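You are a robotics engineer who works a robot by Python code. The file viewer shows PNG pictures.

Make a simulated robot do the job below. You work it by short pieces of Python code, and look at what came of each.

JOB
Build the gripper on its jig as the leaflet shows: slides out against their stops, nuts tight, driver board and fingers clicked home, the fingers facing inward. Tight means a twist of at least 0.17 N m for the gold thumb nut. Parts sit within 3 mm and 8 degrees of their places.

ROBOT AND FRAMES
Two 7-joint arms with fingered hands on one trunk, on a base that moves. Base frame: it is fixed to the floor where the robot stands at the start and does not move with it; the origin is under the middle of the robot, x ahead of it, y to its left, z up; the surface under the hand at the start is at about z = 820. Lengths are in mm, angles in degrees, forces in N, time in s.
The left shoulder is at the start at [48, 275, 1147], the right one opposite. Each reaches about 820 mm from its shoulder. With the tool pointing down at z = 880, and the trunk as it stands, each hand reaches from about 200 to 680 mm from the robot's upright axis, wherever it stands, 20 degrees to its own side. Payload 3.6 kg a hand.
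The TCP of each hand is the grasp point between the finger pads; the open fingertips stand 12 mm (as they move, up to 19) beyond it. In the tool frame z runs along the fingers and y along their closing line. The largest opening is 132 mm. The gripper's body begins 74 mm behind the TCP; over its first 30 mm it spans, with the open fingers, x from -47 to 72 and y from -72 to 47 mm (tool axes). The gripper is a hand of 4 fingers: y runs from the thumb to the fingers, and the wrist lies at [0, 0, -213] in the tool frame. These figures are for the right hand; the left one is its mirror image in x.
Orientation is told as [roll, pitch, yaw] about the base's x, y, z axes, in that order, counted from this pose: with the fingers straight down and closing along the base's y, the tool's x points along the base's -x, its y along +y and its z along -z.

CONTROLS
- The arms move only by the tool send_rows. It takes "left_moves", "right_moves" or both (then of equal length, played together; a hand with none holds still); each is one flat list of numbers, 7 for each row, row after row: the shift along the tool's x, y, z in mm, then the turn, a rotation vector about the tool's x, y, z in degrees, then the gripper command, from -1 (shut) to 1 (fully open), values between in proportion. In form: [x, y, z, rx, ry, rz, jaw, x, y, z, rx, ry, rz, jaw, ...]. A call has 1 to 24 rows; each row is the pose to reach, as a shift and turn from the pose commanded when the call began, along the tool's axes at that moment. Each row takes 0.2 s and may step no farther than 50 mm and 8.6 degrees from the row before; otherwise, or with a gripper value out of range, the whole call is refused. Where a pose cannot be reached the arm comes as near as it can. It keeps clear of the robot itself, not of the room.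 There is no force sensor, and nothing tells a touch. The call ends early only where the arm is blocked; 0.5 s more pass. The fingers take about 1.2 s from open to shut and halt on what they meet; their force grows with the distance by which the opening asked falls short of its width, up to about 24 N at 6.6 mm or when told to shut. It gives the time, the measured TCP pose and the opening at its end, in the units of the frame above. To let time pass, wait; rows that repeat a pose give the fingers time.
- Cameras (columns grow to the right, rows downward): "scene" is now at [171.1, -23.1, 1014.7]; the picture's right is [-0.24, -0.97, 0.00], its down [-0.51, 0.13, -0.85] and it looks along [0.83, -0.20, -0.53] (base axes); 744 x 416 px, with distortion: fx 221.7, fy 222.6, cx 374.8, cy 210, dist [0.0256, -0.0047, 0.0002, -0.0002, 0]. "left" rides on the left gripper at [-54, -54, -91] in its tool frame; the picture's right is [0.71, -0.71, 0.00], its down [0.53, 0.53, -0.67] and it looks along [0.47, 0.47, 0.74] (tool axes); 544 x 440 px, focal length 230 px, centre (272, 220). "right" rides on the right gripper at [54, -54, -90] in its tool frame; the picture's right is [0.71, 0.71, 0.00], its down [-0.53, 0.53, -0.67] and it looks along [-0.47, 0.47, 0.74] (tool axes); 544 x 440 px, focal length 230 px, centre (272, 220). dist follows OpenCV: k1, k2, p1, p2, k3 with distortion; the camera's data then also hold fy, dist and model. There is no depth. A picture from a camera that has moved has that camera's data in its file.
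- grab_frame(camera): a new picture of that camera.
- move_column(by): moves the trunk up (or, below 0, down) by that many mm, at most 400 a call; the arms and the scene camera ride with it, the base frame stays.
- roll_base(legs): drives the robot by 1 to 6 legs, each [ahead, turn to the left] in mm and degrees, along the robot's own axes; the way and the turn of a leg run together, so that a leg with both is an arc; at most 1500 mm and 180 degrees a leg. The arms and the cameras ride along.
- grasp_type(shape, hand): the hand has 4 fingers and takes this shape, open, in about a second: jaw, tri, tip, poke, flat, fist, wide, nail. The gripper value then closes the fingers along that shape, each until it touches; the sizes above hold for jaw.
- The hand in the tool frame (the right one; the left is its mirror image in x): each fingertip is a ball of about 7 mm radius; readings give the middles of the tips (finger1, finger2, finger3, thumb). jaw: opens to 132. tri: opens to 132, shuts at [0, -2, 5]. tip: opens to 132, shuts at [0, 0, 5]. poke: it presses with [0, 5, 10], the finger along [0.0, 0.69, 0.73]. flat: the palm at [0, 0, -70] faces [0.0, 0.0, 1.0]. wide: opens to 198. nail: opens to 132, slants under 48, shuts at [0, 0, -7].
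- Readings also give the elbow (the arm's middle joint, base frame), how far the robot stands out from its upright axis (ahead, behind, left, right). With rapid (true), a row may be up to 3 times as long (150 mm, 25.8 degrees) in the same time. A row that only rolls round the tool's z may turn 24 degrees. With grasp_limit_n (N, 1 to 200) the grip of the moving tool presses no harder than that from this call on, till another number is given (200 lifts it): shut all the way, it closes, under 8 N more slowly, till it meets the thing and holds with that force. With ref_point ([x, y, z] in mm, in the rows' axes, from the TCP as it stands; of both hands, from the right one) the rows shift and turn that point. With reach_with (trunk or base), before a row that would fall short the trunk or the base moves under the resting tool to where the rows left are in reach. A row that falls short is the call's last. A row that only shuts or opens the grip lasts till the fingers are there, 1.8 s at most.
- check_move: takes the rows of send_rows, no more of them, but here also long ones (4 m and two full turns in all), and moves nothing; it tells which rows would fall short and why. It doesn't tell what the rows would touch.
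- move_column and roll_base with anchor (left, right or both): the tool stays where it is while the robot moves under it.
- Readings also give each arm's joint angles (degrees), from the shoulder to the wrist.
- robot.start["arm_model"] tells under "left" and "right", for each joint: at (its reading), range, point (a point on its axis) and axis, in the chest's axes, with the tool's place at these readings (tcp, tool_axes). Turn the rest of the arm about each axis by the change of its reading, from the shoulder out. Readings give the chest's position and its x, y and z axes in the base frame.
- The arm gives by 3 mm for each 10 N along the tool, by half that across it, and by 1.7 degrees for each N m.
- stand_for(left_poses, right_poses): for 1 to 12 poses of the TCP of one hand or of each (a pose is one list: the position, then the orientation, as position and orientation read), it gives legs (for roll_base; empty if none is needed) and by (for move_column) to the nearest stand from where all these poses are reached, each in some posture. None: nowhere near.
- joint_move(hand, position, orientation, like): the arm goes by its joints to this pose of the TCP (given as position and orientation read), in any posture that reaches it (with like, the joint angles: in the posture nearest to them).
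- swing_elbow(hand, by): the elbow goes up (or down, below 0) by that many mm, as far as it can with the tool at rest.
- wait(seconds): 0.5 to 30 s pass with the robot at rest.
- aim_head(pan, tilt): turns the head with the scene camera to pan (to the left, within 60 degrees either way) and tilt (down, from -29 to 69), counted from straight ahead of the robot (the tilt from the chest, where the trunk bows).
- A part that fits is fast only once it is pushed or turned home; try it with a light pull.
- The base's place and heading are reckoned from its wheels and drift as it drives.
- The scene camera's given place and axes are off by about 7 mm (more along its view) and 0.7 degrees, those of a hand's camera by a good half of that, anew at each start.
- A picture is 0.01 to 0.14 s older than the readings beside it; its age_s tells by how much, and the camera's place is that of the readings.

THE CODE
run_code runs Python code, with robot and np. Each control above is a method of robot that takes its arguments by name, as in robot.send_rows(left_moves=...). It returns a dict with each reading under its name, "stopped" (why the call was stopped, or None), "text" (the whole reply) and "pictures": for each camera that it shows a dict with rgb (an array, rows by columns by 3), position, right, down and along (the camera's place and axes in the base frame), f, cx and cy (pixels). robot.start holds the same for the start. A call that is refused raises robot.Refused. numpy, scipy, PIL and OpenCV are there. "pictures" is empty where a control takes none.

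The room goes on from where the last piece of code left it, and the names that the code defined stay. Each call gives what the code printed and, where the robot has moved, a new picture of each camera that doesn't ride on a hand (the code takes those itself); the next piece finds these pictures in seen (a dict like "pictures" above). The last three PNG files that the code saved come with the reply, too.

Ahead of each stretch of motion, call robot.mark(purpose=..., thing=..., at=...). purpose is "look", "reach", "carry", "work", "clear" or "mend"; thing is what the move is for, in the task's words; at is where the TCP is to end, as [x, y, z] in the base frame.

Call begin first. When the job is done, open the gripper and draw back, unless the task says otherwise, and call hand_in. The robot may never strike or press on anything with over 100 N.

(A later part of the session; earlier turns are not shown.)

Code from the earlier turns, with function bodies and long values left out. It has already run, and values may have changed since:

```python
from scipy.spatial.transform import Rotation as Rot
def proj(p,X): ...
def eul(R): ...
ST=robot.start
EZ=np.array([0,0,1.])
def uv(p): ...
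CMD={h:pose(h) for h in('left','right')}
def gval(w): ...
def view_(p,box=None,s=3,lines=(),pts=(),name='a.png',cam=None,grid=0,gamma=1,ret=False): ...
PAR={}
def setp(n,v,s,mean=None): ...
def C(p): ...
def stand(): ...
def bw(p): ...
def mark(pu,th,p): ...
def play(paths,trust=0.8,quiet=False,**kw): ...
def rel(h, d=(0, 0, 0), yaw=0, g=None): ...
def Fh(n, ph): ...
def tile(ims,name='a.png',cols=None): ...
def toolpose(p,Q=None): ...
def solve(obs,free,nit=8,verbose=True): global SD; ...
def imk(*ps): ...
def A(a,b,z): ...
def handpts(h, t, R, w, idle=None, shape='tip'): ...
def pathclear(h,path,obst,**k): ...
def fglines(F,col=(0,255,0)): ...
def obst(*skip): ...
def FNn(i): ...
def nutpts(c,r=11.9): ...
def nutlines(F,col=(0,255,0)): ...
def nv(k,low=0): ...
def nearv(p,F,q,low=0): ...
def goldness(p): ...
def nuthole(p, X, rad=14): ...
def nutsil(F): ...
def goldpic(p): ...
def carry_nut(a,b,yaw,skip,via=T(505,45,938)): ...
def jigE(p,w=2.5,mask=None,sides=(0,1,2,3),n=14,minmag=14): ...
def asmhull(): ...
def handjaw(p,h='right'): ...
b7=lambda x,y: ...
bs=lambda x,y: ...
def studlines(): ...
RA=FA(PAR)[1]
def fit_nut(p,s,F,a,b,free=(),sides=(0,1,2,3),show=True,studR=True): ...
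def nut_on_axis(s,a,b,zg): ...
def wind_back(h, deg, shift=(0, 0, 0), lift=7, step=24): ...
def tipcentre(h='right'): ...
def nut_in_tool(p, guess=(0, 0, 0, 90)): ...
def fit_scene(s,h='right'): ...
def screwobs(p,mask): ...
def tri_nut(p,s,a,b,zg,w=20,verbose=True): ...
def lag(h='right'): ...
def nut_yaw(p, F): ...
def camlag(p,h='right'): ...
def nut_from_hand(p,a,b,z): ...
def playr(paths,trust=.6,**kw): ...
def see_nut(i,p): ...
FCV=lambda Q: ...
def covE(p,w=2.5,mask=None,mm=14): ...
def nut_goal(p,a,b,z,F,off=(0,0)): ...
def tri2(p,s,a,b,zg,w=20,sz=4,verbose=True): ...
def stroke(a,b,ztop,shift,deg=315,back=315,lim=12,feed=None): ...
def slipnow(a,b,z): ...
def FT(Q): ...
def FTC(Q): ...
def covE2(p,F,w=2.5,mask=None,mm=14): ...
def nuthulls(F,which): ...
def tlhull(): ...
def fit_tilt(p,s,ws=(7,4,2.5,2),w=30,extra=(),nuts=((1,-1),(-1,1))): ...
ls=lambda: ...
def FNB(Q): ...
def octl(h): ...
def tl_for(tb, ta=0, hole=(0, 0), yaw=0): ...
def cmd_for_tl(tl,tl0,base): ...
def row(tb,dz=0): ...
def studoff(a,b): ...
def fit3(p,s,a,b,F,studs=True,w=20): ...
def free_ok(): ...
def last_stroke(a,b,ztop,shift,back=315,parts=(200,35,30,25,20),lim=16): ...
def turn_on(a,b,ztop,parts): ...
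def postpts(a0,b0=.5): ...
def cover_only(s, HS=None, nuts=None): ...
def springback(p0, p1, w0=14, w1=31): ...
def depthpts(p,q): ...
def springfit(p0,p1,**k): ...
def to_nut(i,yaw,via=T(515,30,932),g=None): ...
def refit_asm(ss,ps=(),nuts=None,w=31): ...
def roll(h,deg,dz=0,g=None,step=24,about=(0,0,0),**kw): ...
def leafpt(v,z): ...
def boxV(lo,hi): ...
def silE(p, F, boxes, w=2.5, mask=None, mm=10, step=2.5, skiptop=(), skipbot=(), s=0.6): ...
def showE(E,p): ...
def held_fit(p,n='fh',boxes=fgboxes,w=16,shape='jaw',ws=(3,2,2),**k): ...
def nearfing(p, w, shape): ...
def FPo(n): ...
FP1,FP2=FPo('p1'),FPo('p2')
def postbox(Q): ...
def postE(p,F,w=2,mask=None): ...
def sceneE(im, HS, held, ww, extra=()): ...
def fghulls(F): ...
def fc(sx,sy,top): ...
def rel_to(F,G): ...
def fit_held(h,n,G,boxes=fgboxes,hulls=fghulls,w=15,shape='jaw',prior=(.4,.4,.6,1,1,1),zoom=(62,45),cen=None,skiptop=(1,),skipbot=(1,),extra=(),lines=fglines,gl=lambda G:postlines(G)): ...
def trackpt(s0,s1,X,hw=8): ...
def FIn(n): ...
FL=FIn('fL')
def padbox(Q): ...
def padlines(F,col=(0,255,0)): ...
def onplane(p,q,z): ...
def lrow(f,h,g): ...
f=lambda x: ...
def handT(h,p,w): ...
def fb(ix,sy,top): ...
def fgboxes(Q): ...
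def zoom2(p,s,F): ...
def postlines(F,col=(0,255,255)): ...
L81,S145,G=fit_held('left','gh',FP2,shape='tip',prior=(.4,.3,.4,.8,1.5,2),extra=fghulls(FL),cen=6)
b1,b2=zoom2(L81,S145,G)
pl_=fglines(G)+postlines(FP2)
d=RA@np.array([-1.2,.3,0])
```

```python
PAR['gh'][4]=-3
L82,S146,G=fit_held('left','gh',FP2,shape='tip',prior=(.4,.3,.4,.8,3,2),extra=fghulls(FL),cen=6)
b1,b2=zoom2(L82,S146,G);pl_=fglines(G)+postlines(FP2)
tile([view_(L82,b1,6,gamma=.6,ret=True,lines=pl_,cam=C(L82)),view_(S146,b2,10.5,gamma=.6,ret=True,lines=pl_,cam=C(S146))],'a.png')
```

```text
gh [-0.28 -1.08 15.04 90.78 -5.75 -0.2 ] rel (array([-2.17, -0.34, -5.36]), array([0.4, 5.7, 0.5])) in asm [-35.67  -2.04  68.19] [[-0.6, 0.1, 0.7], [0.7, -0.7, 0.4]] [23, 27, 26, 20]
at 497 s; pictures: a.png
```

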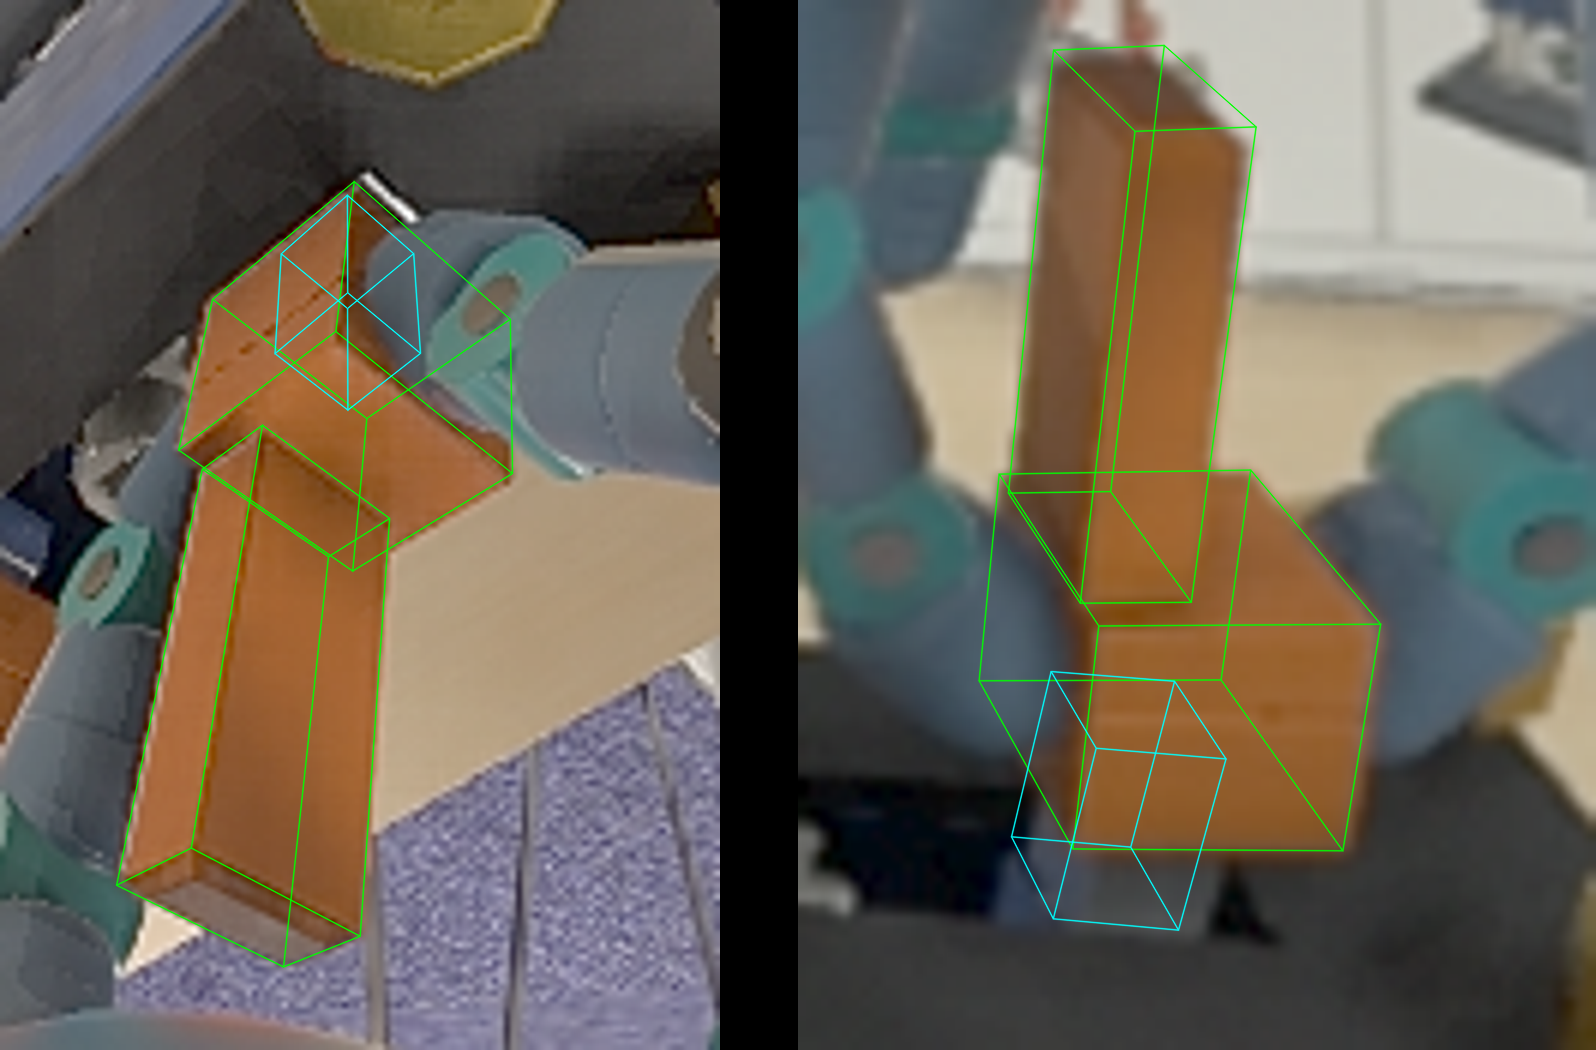

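```python
cp,Rp=FP2(PAR);c_,R_=G(PAR);t,R=toolpose(L82);D=Rp@R_.T;D=Rot.from_rotvec(.9*Rot.from_matrix(D).as_rotvec()).as_matrix()
piv=c_+3*R_[:,2];p0,R0_=CMD['left'];Z=stand()[0]
def lrow(f,dz):
    Df=Rot.from_rotvec(f*Rot.from_matrix(D).as_rotvec()).as_matrix();return (p0+Z.T@(piv+Df@(t-piv)-t+RA@[0,.4*f,0]+dz*EZ),Z.T@Df@Z@R0_,-1)
pl=[lrow(.6,-.3),lrow(1,-1.5),lrow(1,-4)];print(pathclear('left',[(a,b,gval(12)) for a,b,_ in pl],obst('post2')),eul(Z@pl[-1][1]))
play({'left':pl},trust=0);print(ST['left_fingertips'])
```

```text
[ 9.5 10.   7.5] [  5.26   0.37 -21.55]
left t 497.9 uvz [552.  149.5 918.8] eul [  5.4   0.2 -21.5] err(uvz) cam [ 0.3 -0.7  0.9] read [ 0.7 -0.5  1.6] [ 0.  -0.2  0. ] w 14.2 q [ 90  11 -74  90 -92  95   9]
[[-75.4, -0.7, 4.4], [0.6, 11.0, 4.0], [75.9, 0.0, 4.4], [-0.5, -11.2, 4.1]]
at 498 s; pictures: scene
```

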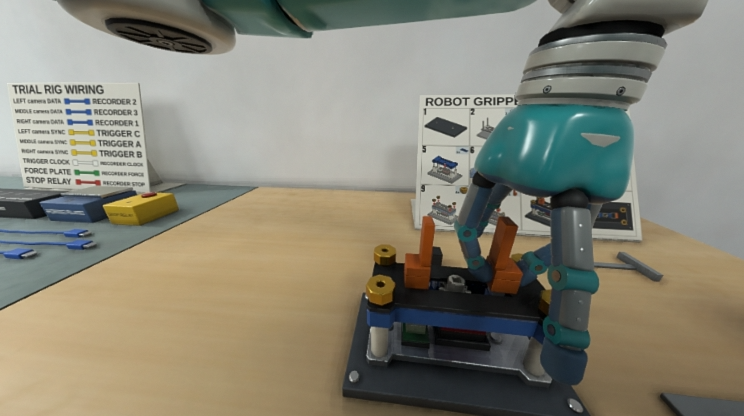

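```python
L83,S147,G=fit_held('left','gh',FP2,shape='tip',prior=(.4,.3,.4,.8,2,2),extra=fghulls(FL),cen=6)
b1,b2=zoom2(L83,S147,G);pl_=fglines(G)
tile([view_(L83,b1,6,gamma=.6,ret=True,lines=pl_,cam=C(L83)),view_(S147,b2,10.5,gamma=.6,ret=True,lines=pl_,cam=C(S147))],'a.png')
```

```text
gh [-0.27 -1.14 14.49 90.76 -4.32 -1.11] rel (array([-1.58,  0.45, -9.2 ]), array([-1.1, -1. , -0. ])) in asm [-35.08  -1.25  64.35] [[0.0, -0.3, -0.6], [0.5, -0.9, 0.5]] [22, 27, 27, 21]
at 498 s; pictures: a.png
```

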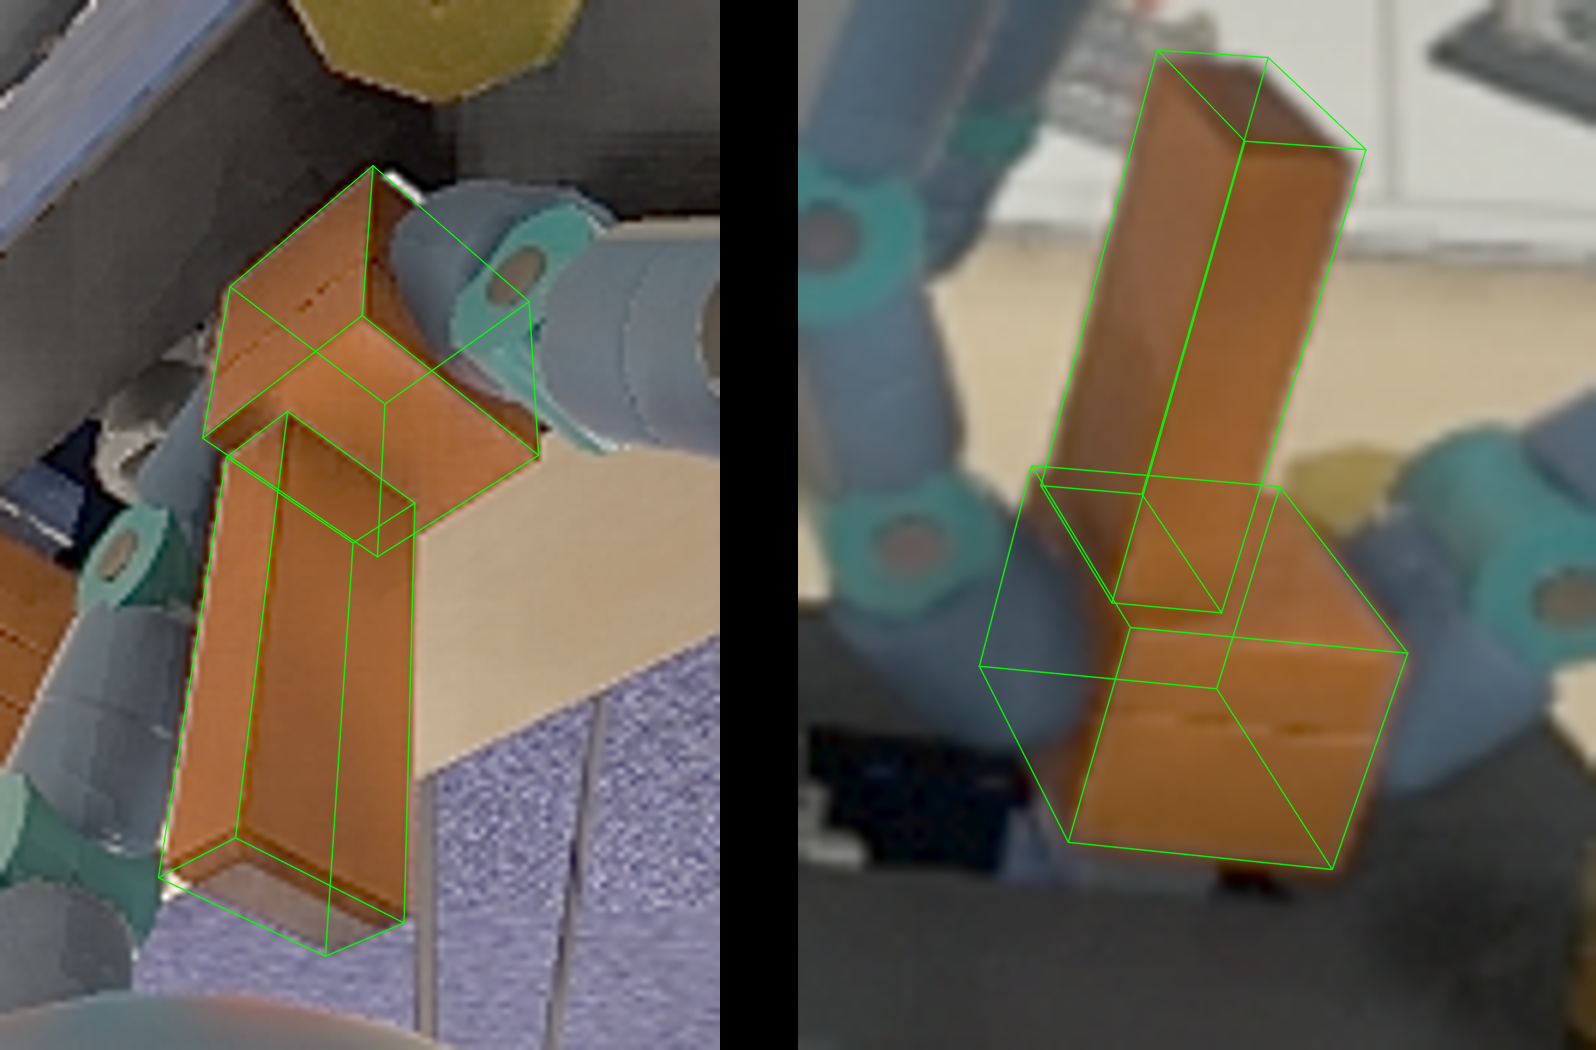

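```python
import inspect
P0=(CMD['left'][0].copy(),CMD['left'][1].copy())
mark('work','second orange finger',bw(P0[0])+np.array([0,0,-3.2]))
rows=[(P0[0]+np.array([0,0,-dz]),P0[1],-1) for dz in (1.5,3.2,5,6.5,7.8)]
play({'left':rows},trust=0,grasp_limit_n=200)
```

```text
left t 499.4 uvz [551.8 150.  910.8] eul [  5.3   0.3 -21.6] err(uvz) cam [ 0.1 -0.2  0.7] read [ 0.1 -0.3  0.1] [-0.  -0.1 -0.1] w 13.7 q [ 90  11 -74  90 -93  94   9]
at 499 s; pictures: scene
```

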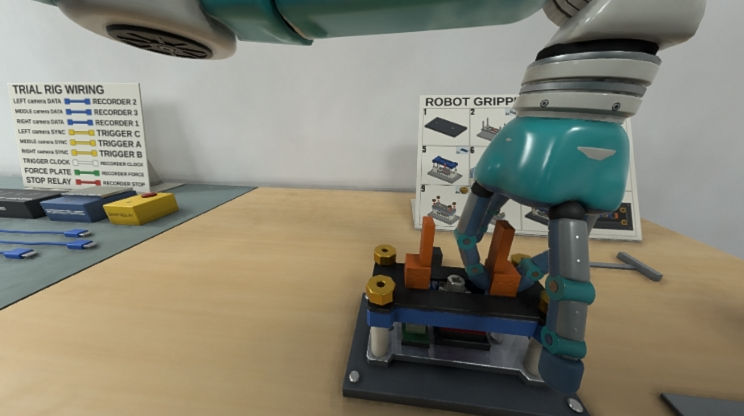

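```python
L84,S148,G=fit_held('left','gh',FP2,shape='tip',prior=(.5,.5,1.5,1,2,2),extra=fghulls(FL),cen=6)
```

```text
gh [-0.51 -0.46 10.27 90.56 -4.95  0.24] rel (array([ -1.57,   0.49, -12.51]), array([ 0.3, -0.3, -0.2])) in asm [-35.07  -1.21  61.04] [[-0.4, -0.9, -0.1], [0.5, -0.6, 0.7]] [23, 27, 24, 22]
at 499 s; pictures: a.png
```

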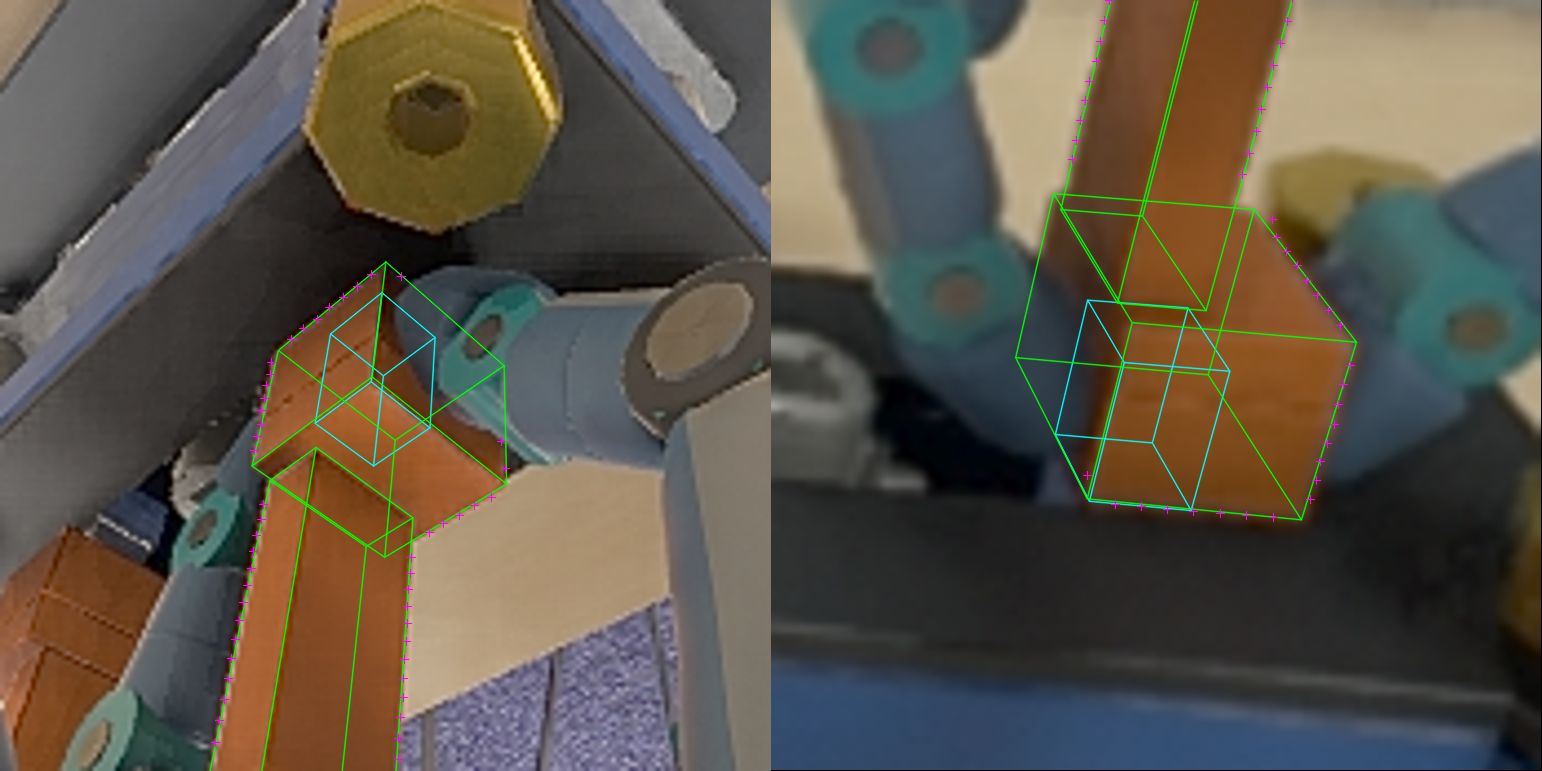

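```python
gh_press=PAR['gh'].copy();Pp=CMD['left'][0].copy()
mark('work','second orange finger',bw(Pp)+np.array([0,0,7.2]))
rows=[(Pp+np.array([0,0,dz]),P0[1],-1) for dz in (2.5,5,7.2)]
play({'left':rows},trust=0)
```

```text
left t 500.2 uvz [552.7 151.1 916.3] eul [  5.4   0.3 -21.6] err(uvz) cam [ 0.9  0.9 -1. ] read [ 0.6  0.2 -0.8] [ 0.1 -0.1 -0. ] w 13.7 q [ 90  11 -74  90 -92  95   9]
at 500 s; pictures: scene
```

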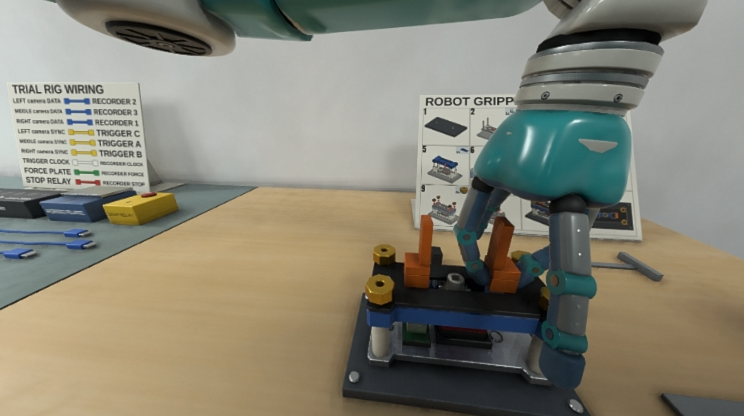

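```python
PAR['gh'][2]+=5
L85,S149,G=fit_held('left','gh',FP2,shape='tip',prior=(.5,.5,2.5,1,2,2),extra=fghulls(FL),cen=6)
print(Fh('gh',L83)(PAR)[0])
```

```text
gh [-0.63 -0.56 14.58 91.47 -6.16 -1.64] rel (array([ -0.91,  -0.02, -10.36]), array([-1.5,  0.8,  0.7])) in asm [-34.41  -1.72  63.19] [[-1.0, -1.5, 0.8], [0.6, -1.1, -0.6]] [10, 27, 24, 21]
[570.9  -48.22 903.48]
at 500 s; pictures: a.png
```

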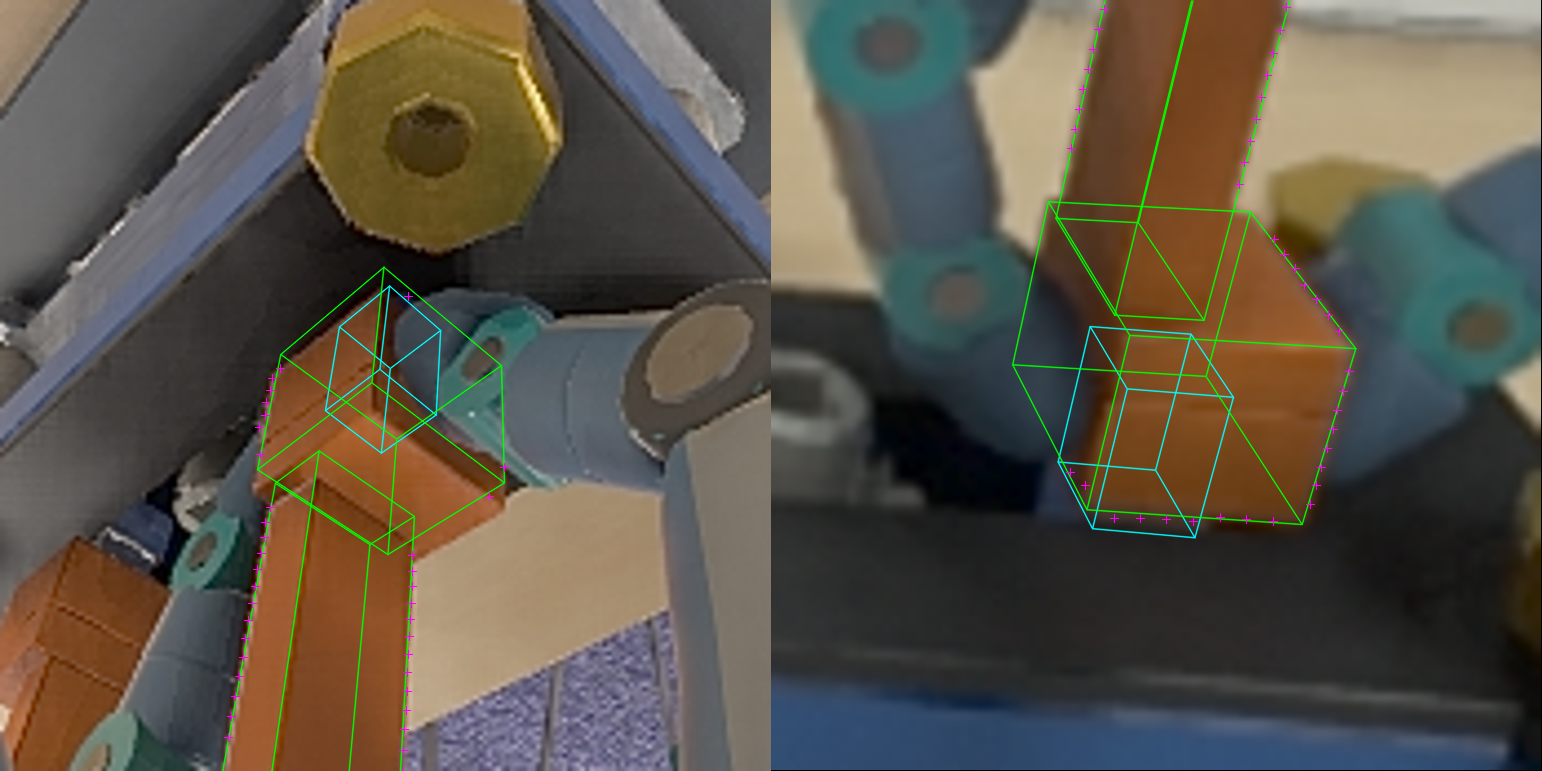

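```python
c=A(-35,-1.2,66)
PAR['gh']=gh_press.copy()
def crop(p,c,hw=40,k=6):
    u,v=proj(p,np.array([c]))[0] if np.ndim(proj(p,np.array([c])))>1 else proj(p,c)
    return u,v
from PIL import Image
def rawcrop(p,box,k):
    im=Image.fromarray(p['rgb']).crop(box);return np.array(im.resize((im.width*k,im.height*k),Image.BICUBIC))
ims=[rawcrop(s,(470,235,534,305),8) for s in (S147,S148,S149)]
ims2=[rawcrop(p,(190,150,361,337),3)[:560,:512] for p in (L83,L84,L85)]
Image.fromarray(np.vstack([np.hstack(ims),np.hstack(ims2)])).save('a.png')
for p in (L83,L84,L85): print(uv(toolpose(p)[0]).round(2))
```

```text
[552.33 149.16 918.05]
[552.03 148.91 910.47]
[552.45 149.24 916.92]
at 500 s; pictures: a.png
```

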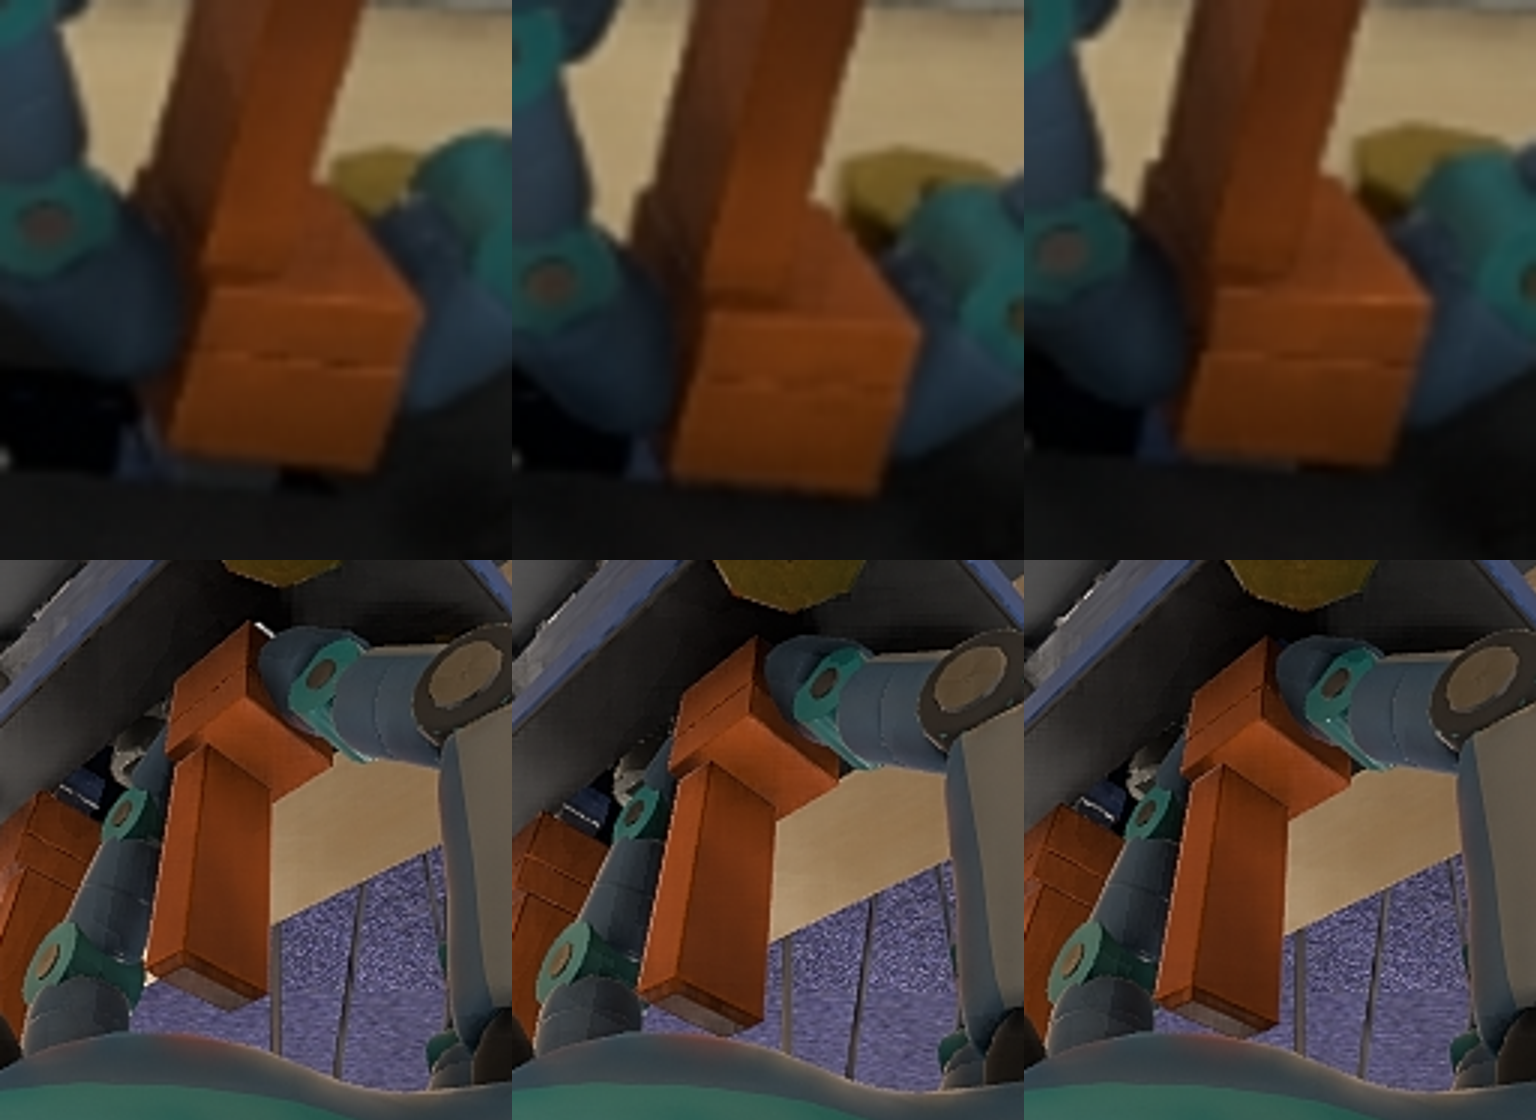

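```python
ims=[rawcrop(s,(335,205,605,416),3) for s in (S148,S149)]
Image.fromarray(np.hstack(ims)).save('a.png')
```

```text
at 500 s; pictures: a.png
```

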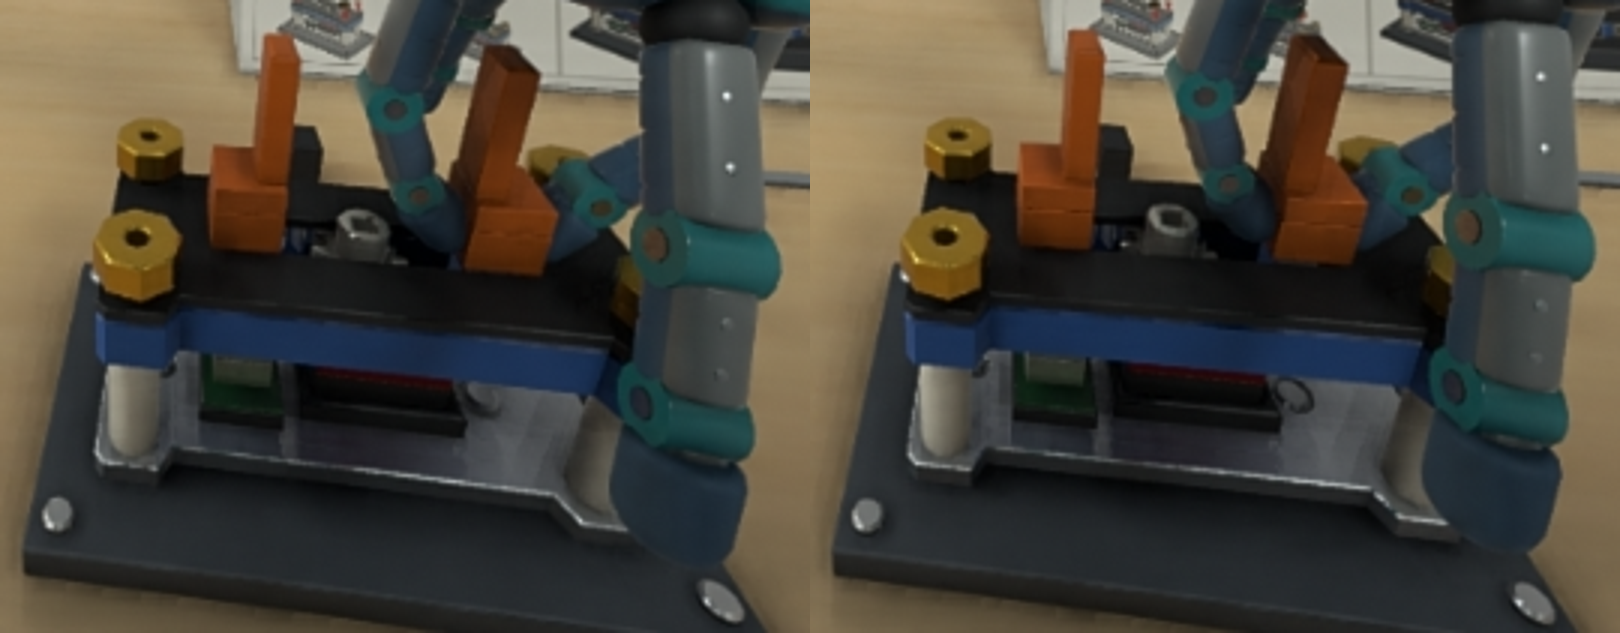

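```python
mark('work','second orange finger',bw(Pp)+np.array([0,0,.8]))
rows=[(Pp+np.array([0,0,dz]),P0[1],-1) for dz in (4.2,2,.6)]
play({'left':rows},trust=0)
```

```text
left t 501.1 uvz [552.5 149.  912. ] eul [  5.4   0.2 -21.6] err(uvz) cam [ 0.7 -1.1  1.3] read [ 0.7 -1.5 -0. ] [ 0.  -0.2 -0.1] w 14.0 q [ 90  10 -74  90 -93  94   9]
at 501 s; pictures: scene
```

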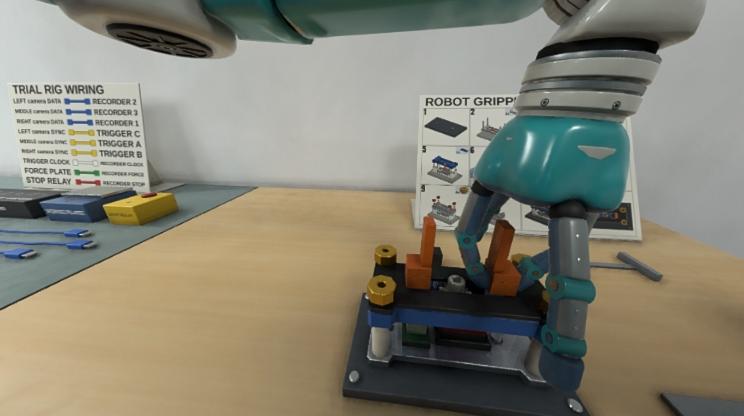

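```python
PAR['gh']=gh_press.copy()
L86,S150,G=fit_held('left','gh',FP2,shape='tip',prior=(.5,.5,1,1,1.5,1.5),extra=fghulls(FL),cen=6)
ims=[rawcrop(s,(335,205,605,416),3) for s in (S148,S150)]
Image.fromarray(np.hstack(ims)).save('b.png')
```

```text
gh [-0.56 -0.43 10.56 90.68 -5.    0.07] rel (array([ -1.74,  -0.12, -12.11]), array([ 0.1, -0.2, -0.1])) in asm [-35.24  -1.82  61.44] [[-0.1, 0.0, -0.5], [0.6, -0.5, 0.8]] [22, 27, 25, 22]
at 501 s; pictures: a.png, b.png
```

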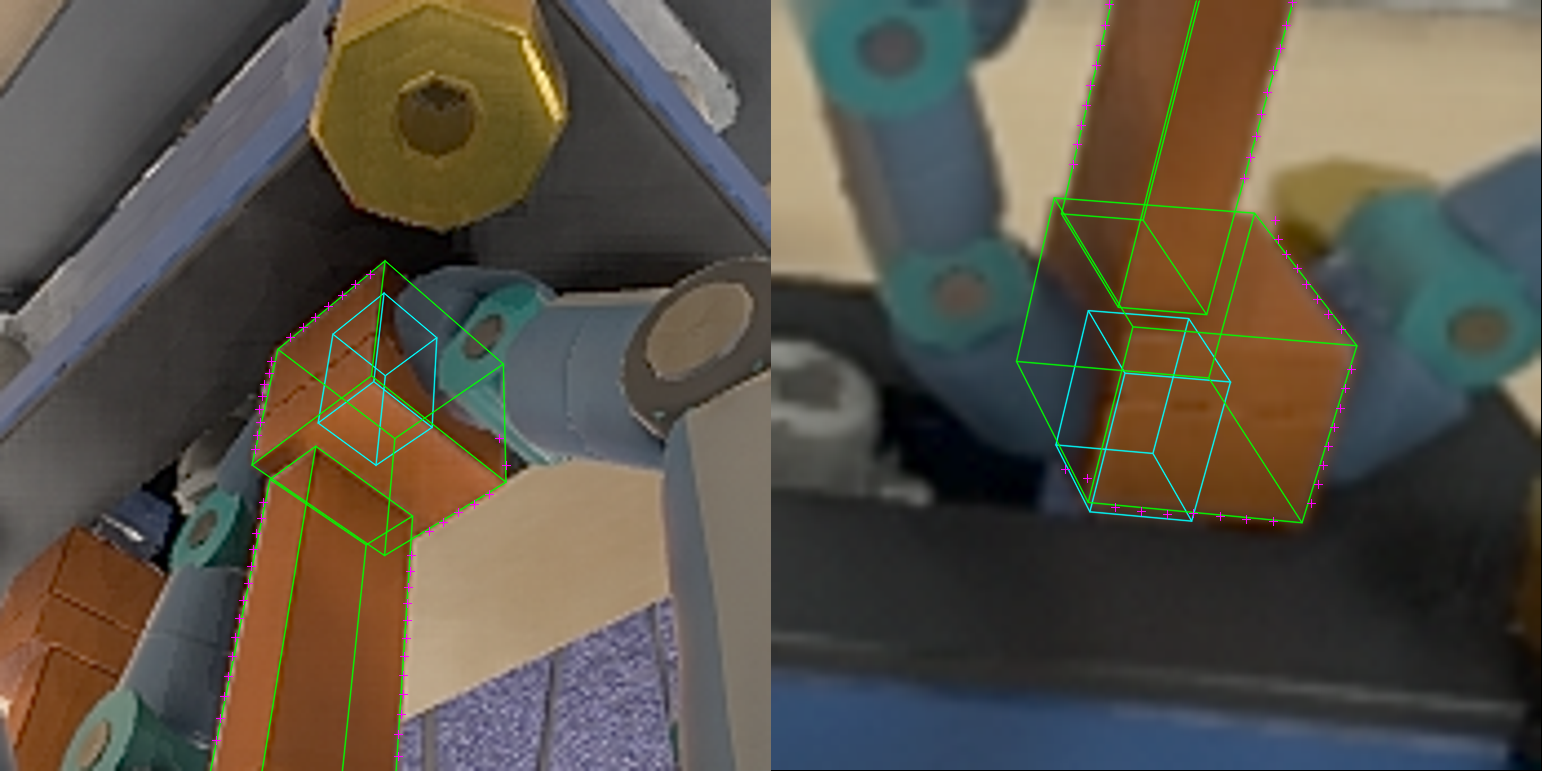

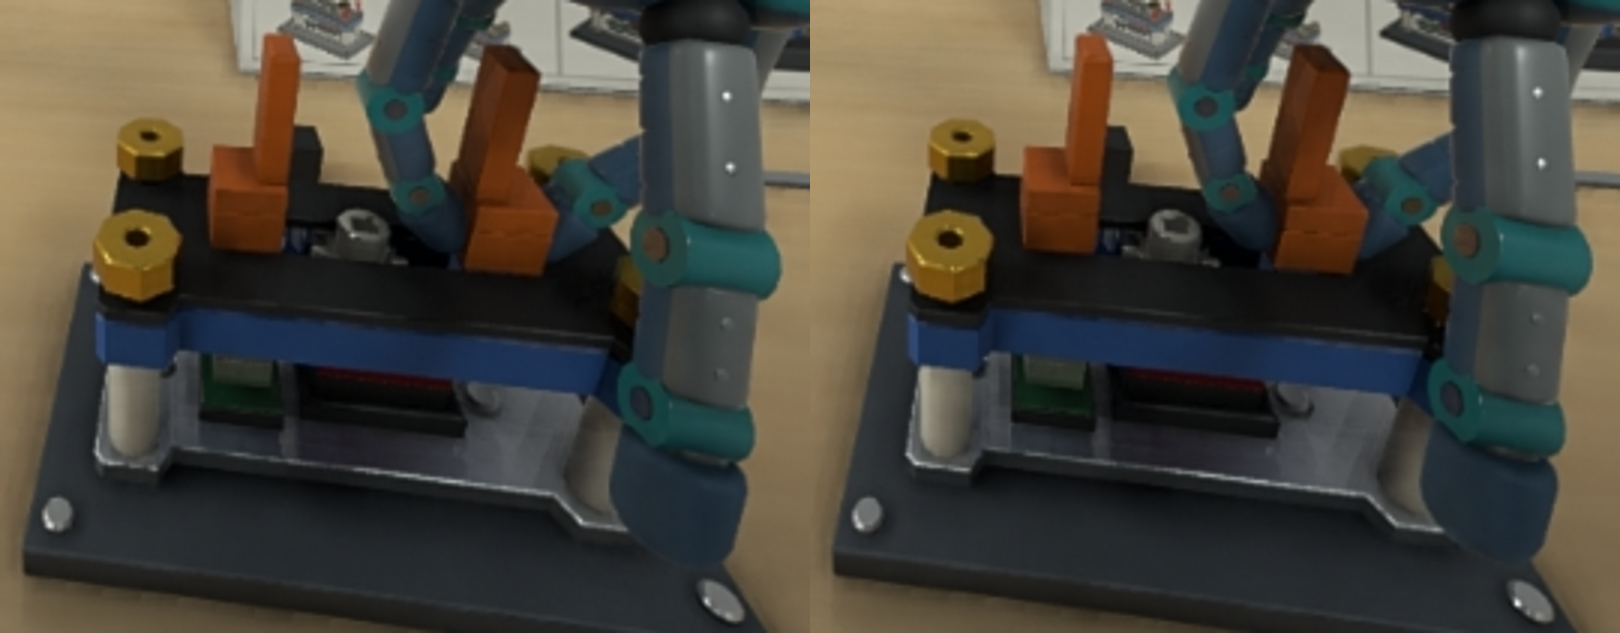

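```python
Z=stand()[0];ea,eb=RA[:,0],RA[:,1]
print(uv(ea),uv(eb))
Pn=CMD['left'][0].copy()
d=Z.T@(-ea*3.4+eb*.7+np.array([0,0,-.2]))
mark('work','right slide',bw(Pn+d))
play({'left':[(Pn+d*f,P0[1],-1) for f in(.4,.75,1)]},trust=0)
```

```text
[0.01 1.   0.  ] [-1.    0.01  0.  ]
left t 502.0 uvz [551.5 146.1 910.3] eul [  5.3   0.2 -21.5] err(uvz) cam [ 0.5 -0.7 -0.2] read [ 0.8 -0.1  1.3] [ 0.  -0.2  0. ] w 14.0 q [ 90  10 -74  89 -93  94   9]
at 502 s; pictures: scene
```

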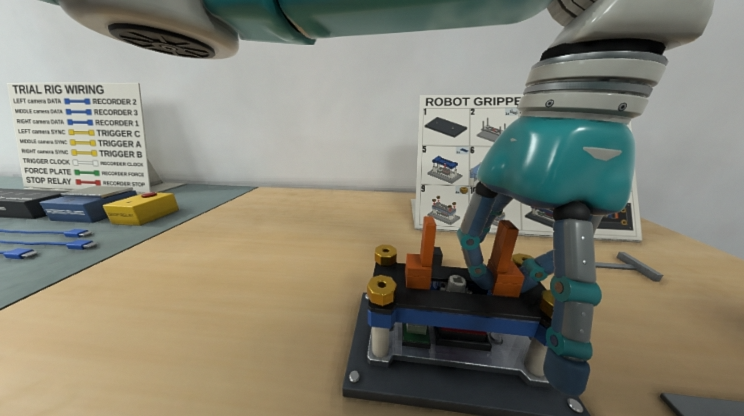

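```python
print(PAR['tl'])
L87,S151,G=fit_held('left','gh',FP2,shape='tip',prior=(.5,.5,1,1,1.5,1.5),extra=fghulls(FL),cen=6)
ims=[rawcrop(s,(335,205,605,416),3) for s in (S150,S151)]
Image.fromarray(np.hstack(ims)).save('b.png')
```

```text
[ 0.59  0.21  0.   -0.46 -0.   -0.  ]
gh [-0.52 -0.15 10.06 90.84 -4.94  0.25] rel (array([ -3.84,   0.77, -12.2 ]), array([ 0.2, -0.3,  0.1])) in asm [-37.34  -0.93  61.35] [[0.1, 0.5, 0.5], [0.5, -0.5, 0.8]] [24, 27, 23, 22]
at 502 s; pictures: a.png, b.png
```

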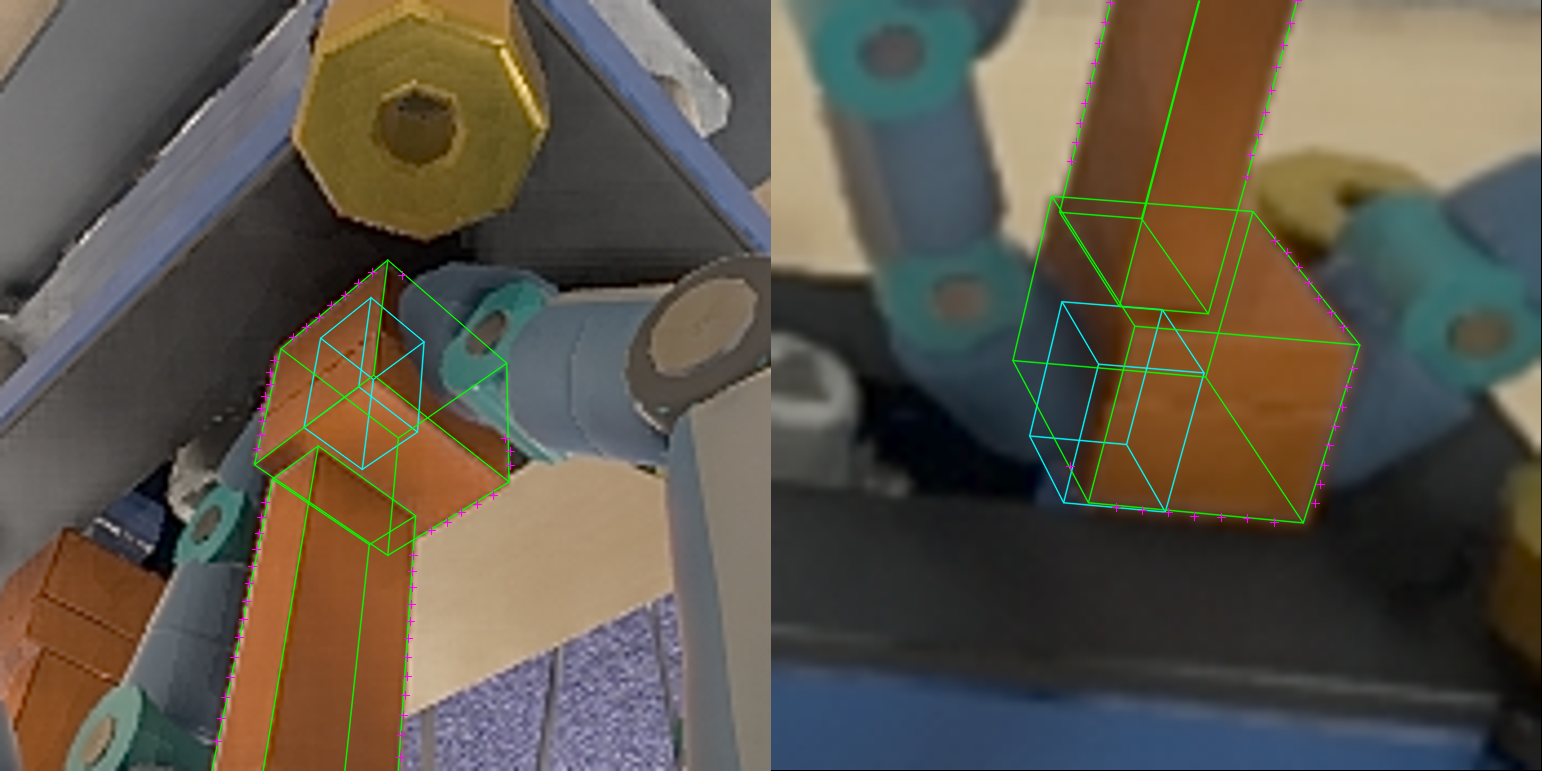

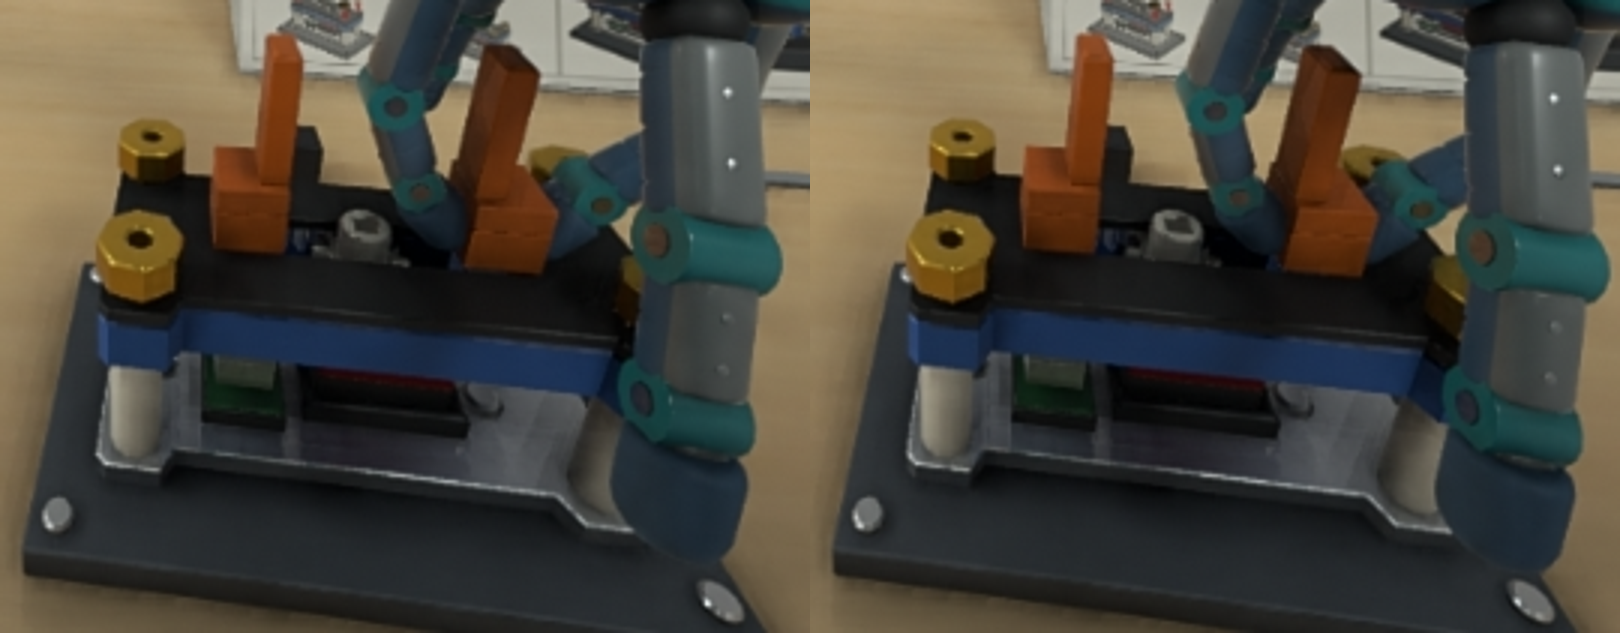

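```python
tl_old=PAR['tl'].copy()
def refit2(p,s,F,h='left',w=15,shape='tip',extra=()):
    HS=handpts(h,*toolpose(p),w,shape=shape)
    setp('tl',PAR['tl'].copy(),[1,1,.05,1,.1,.1],mean=np.zeros(6))
    for ww in(3,2,2):
        E=sceneE(p,HS,F,ww,extra)+sceneE(s,HS,F,ww,extra);solve(E,['tl']+imk(p,s),verbose=False)
    print('tl',PAR['tl'].round(2),SD['tl'].round(2))
refit2(L87,S151,fghulls(G),extra=fghulls(FL))
L88,S152,G=fit_held('left','gh',FP2,shape='tip',prior=(.5,.5,1,1,1.5,1.5),extra=fghulls(FL),cen=6)
```

```text
tl [-0.29 -0.33 -0.01 -0.14 -0.04  0.01] [0.23 0.29 0.05 0.21 0.1  0.1 ]
gh [-0.69 -0.27  9.65 90.97 -5.17 -0.01] rel (array([ -3.32,   1.16, -12.21]), array([ 0.1, -0.2, -0.1])) in asm [-36.82  -0.54  61.34] [[0.2, 0.1, -0.0], [0.4, -0.7, 1.2]] [24, 27, 23, 22]
at 502 s; pictures: a.png
```

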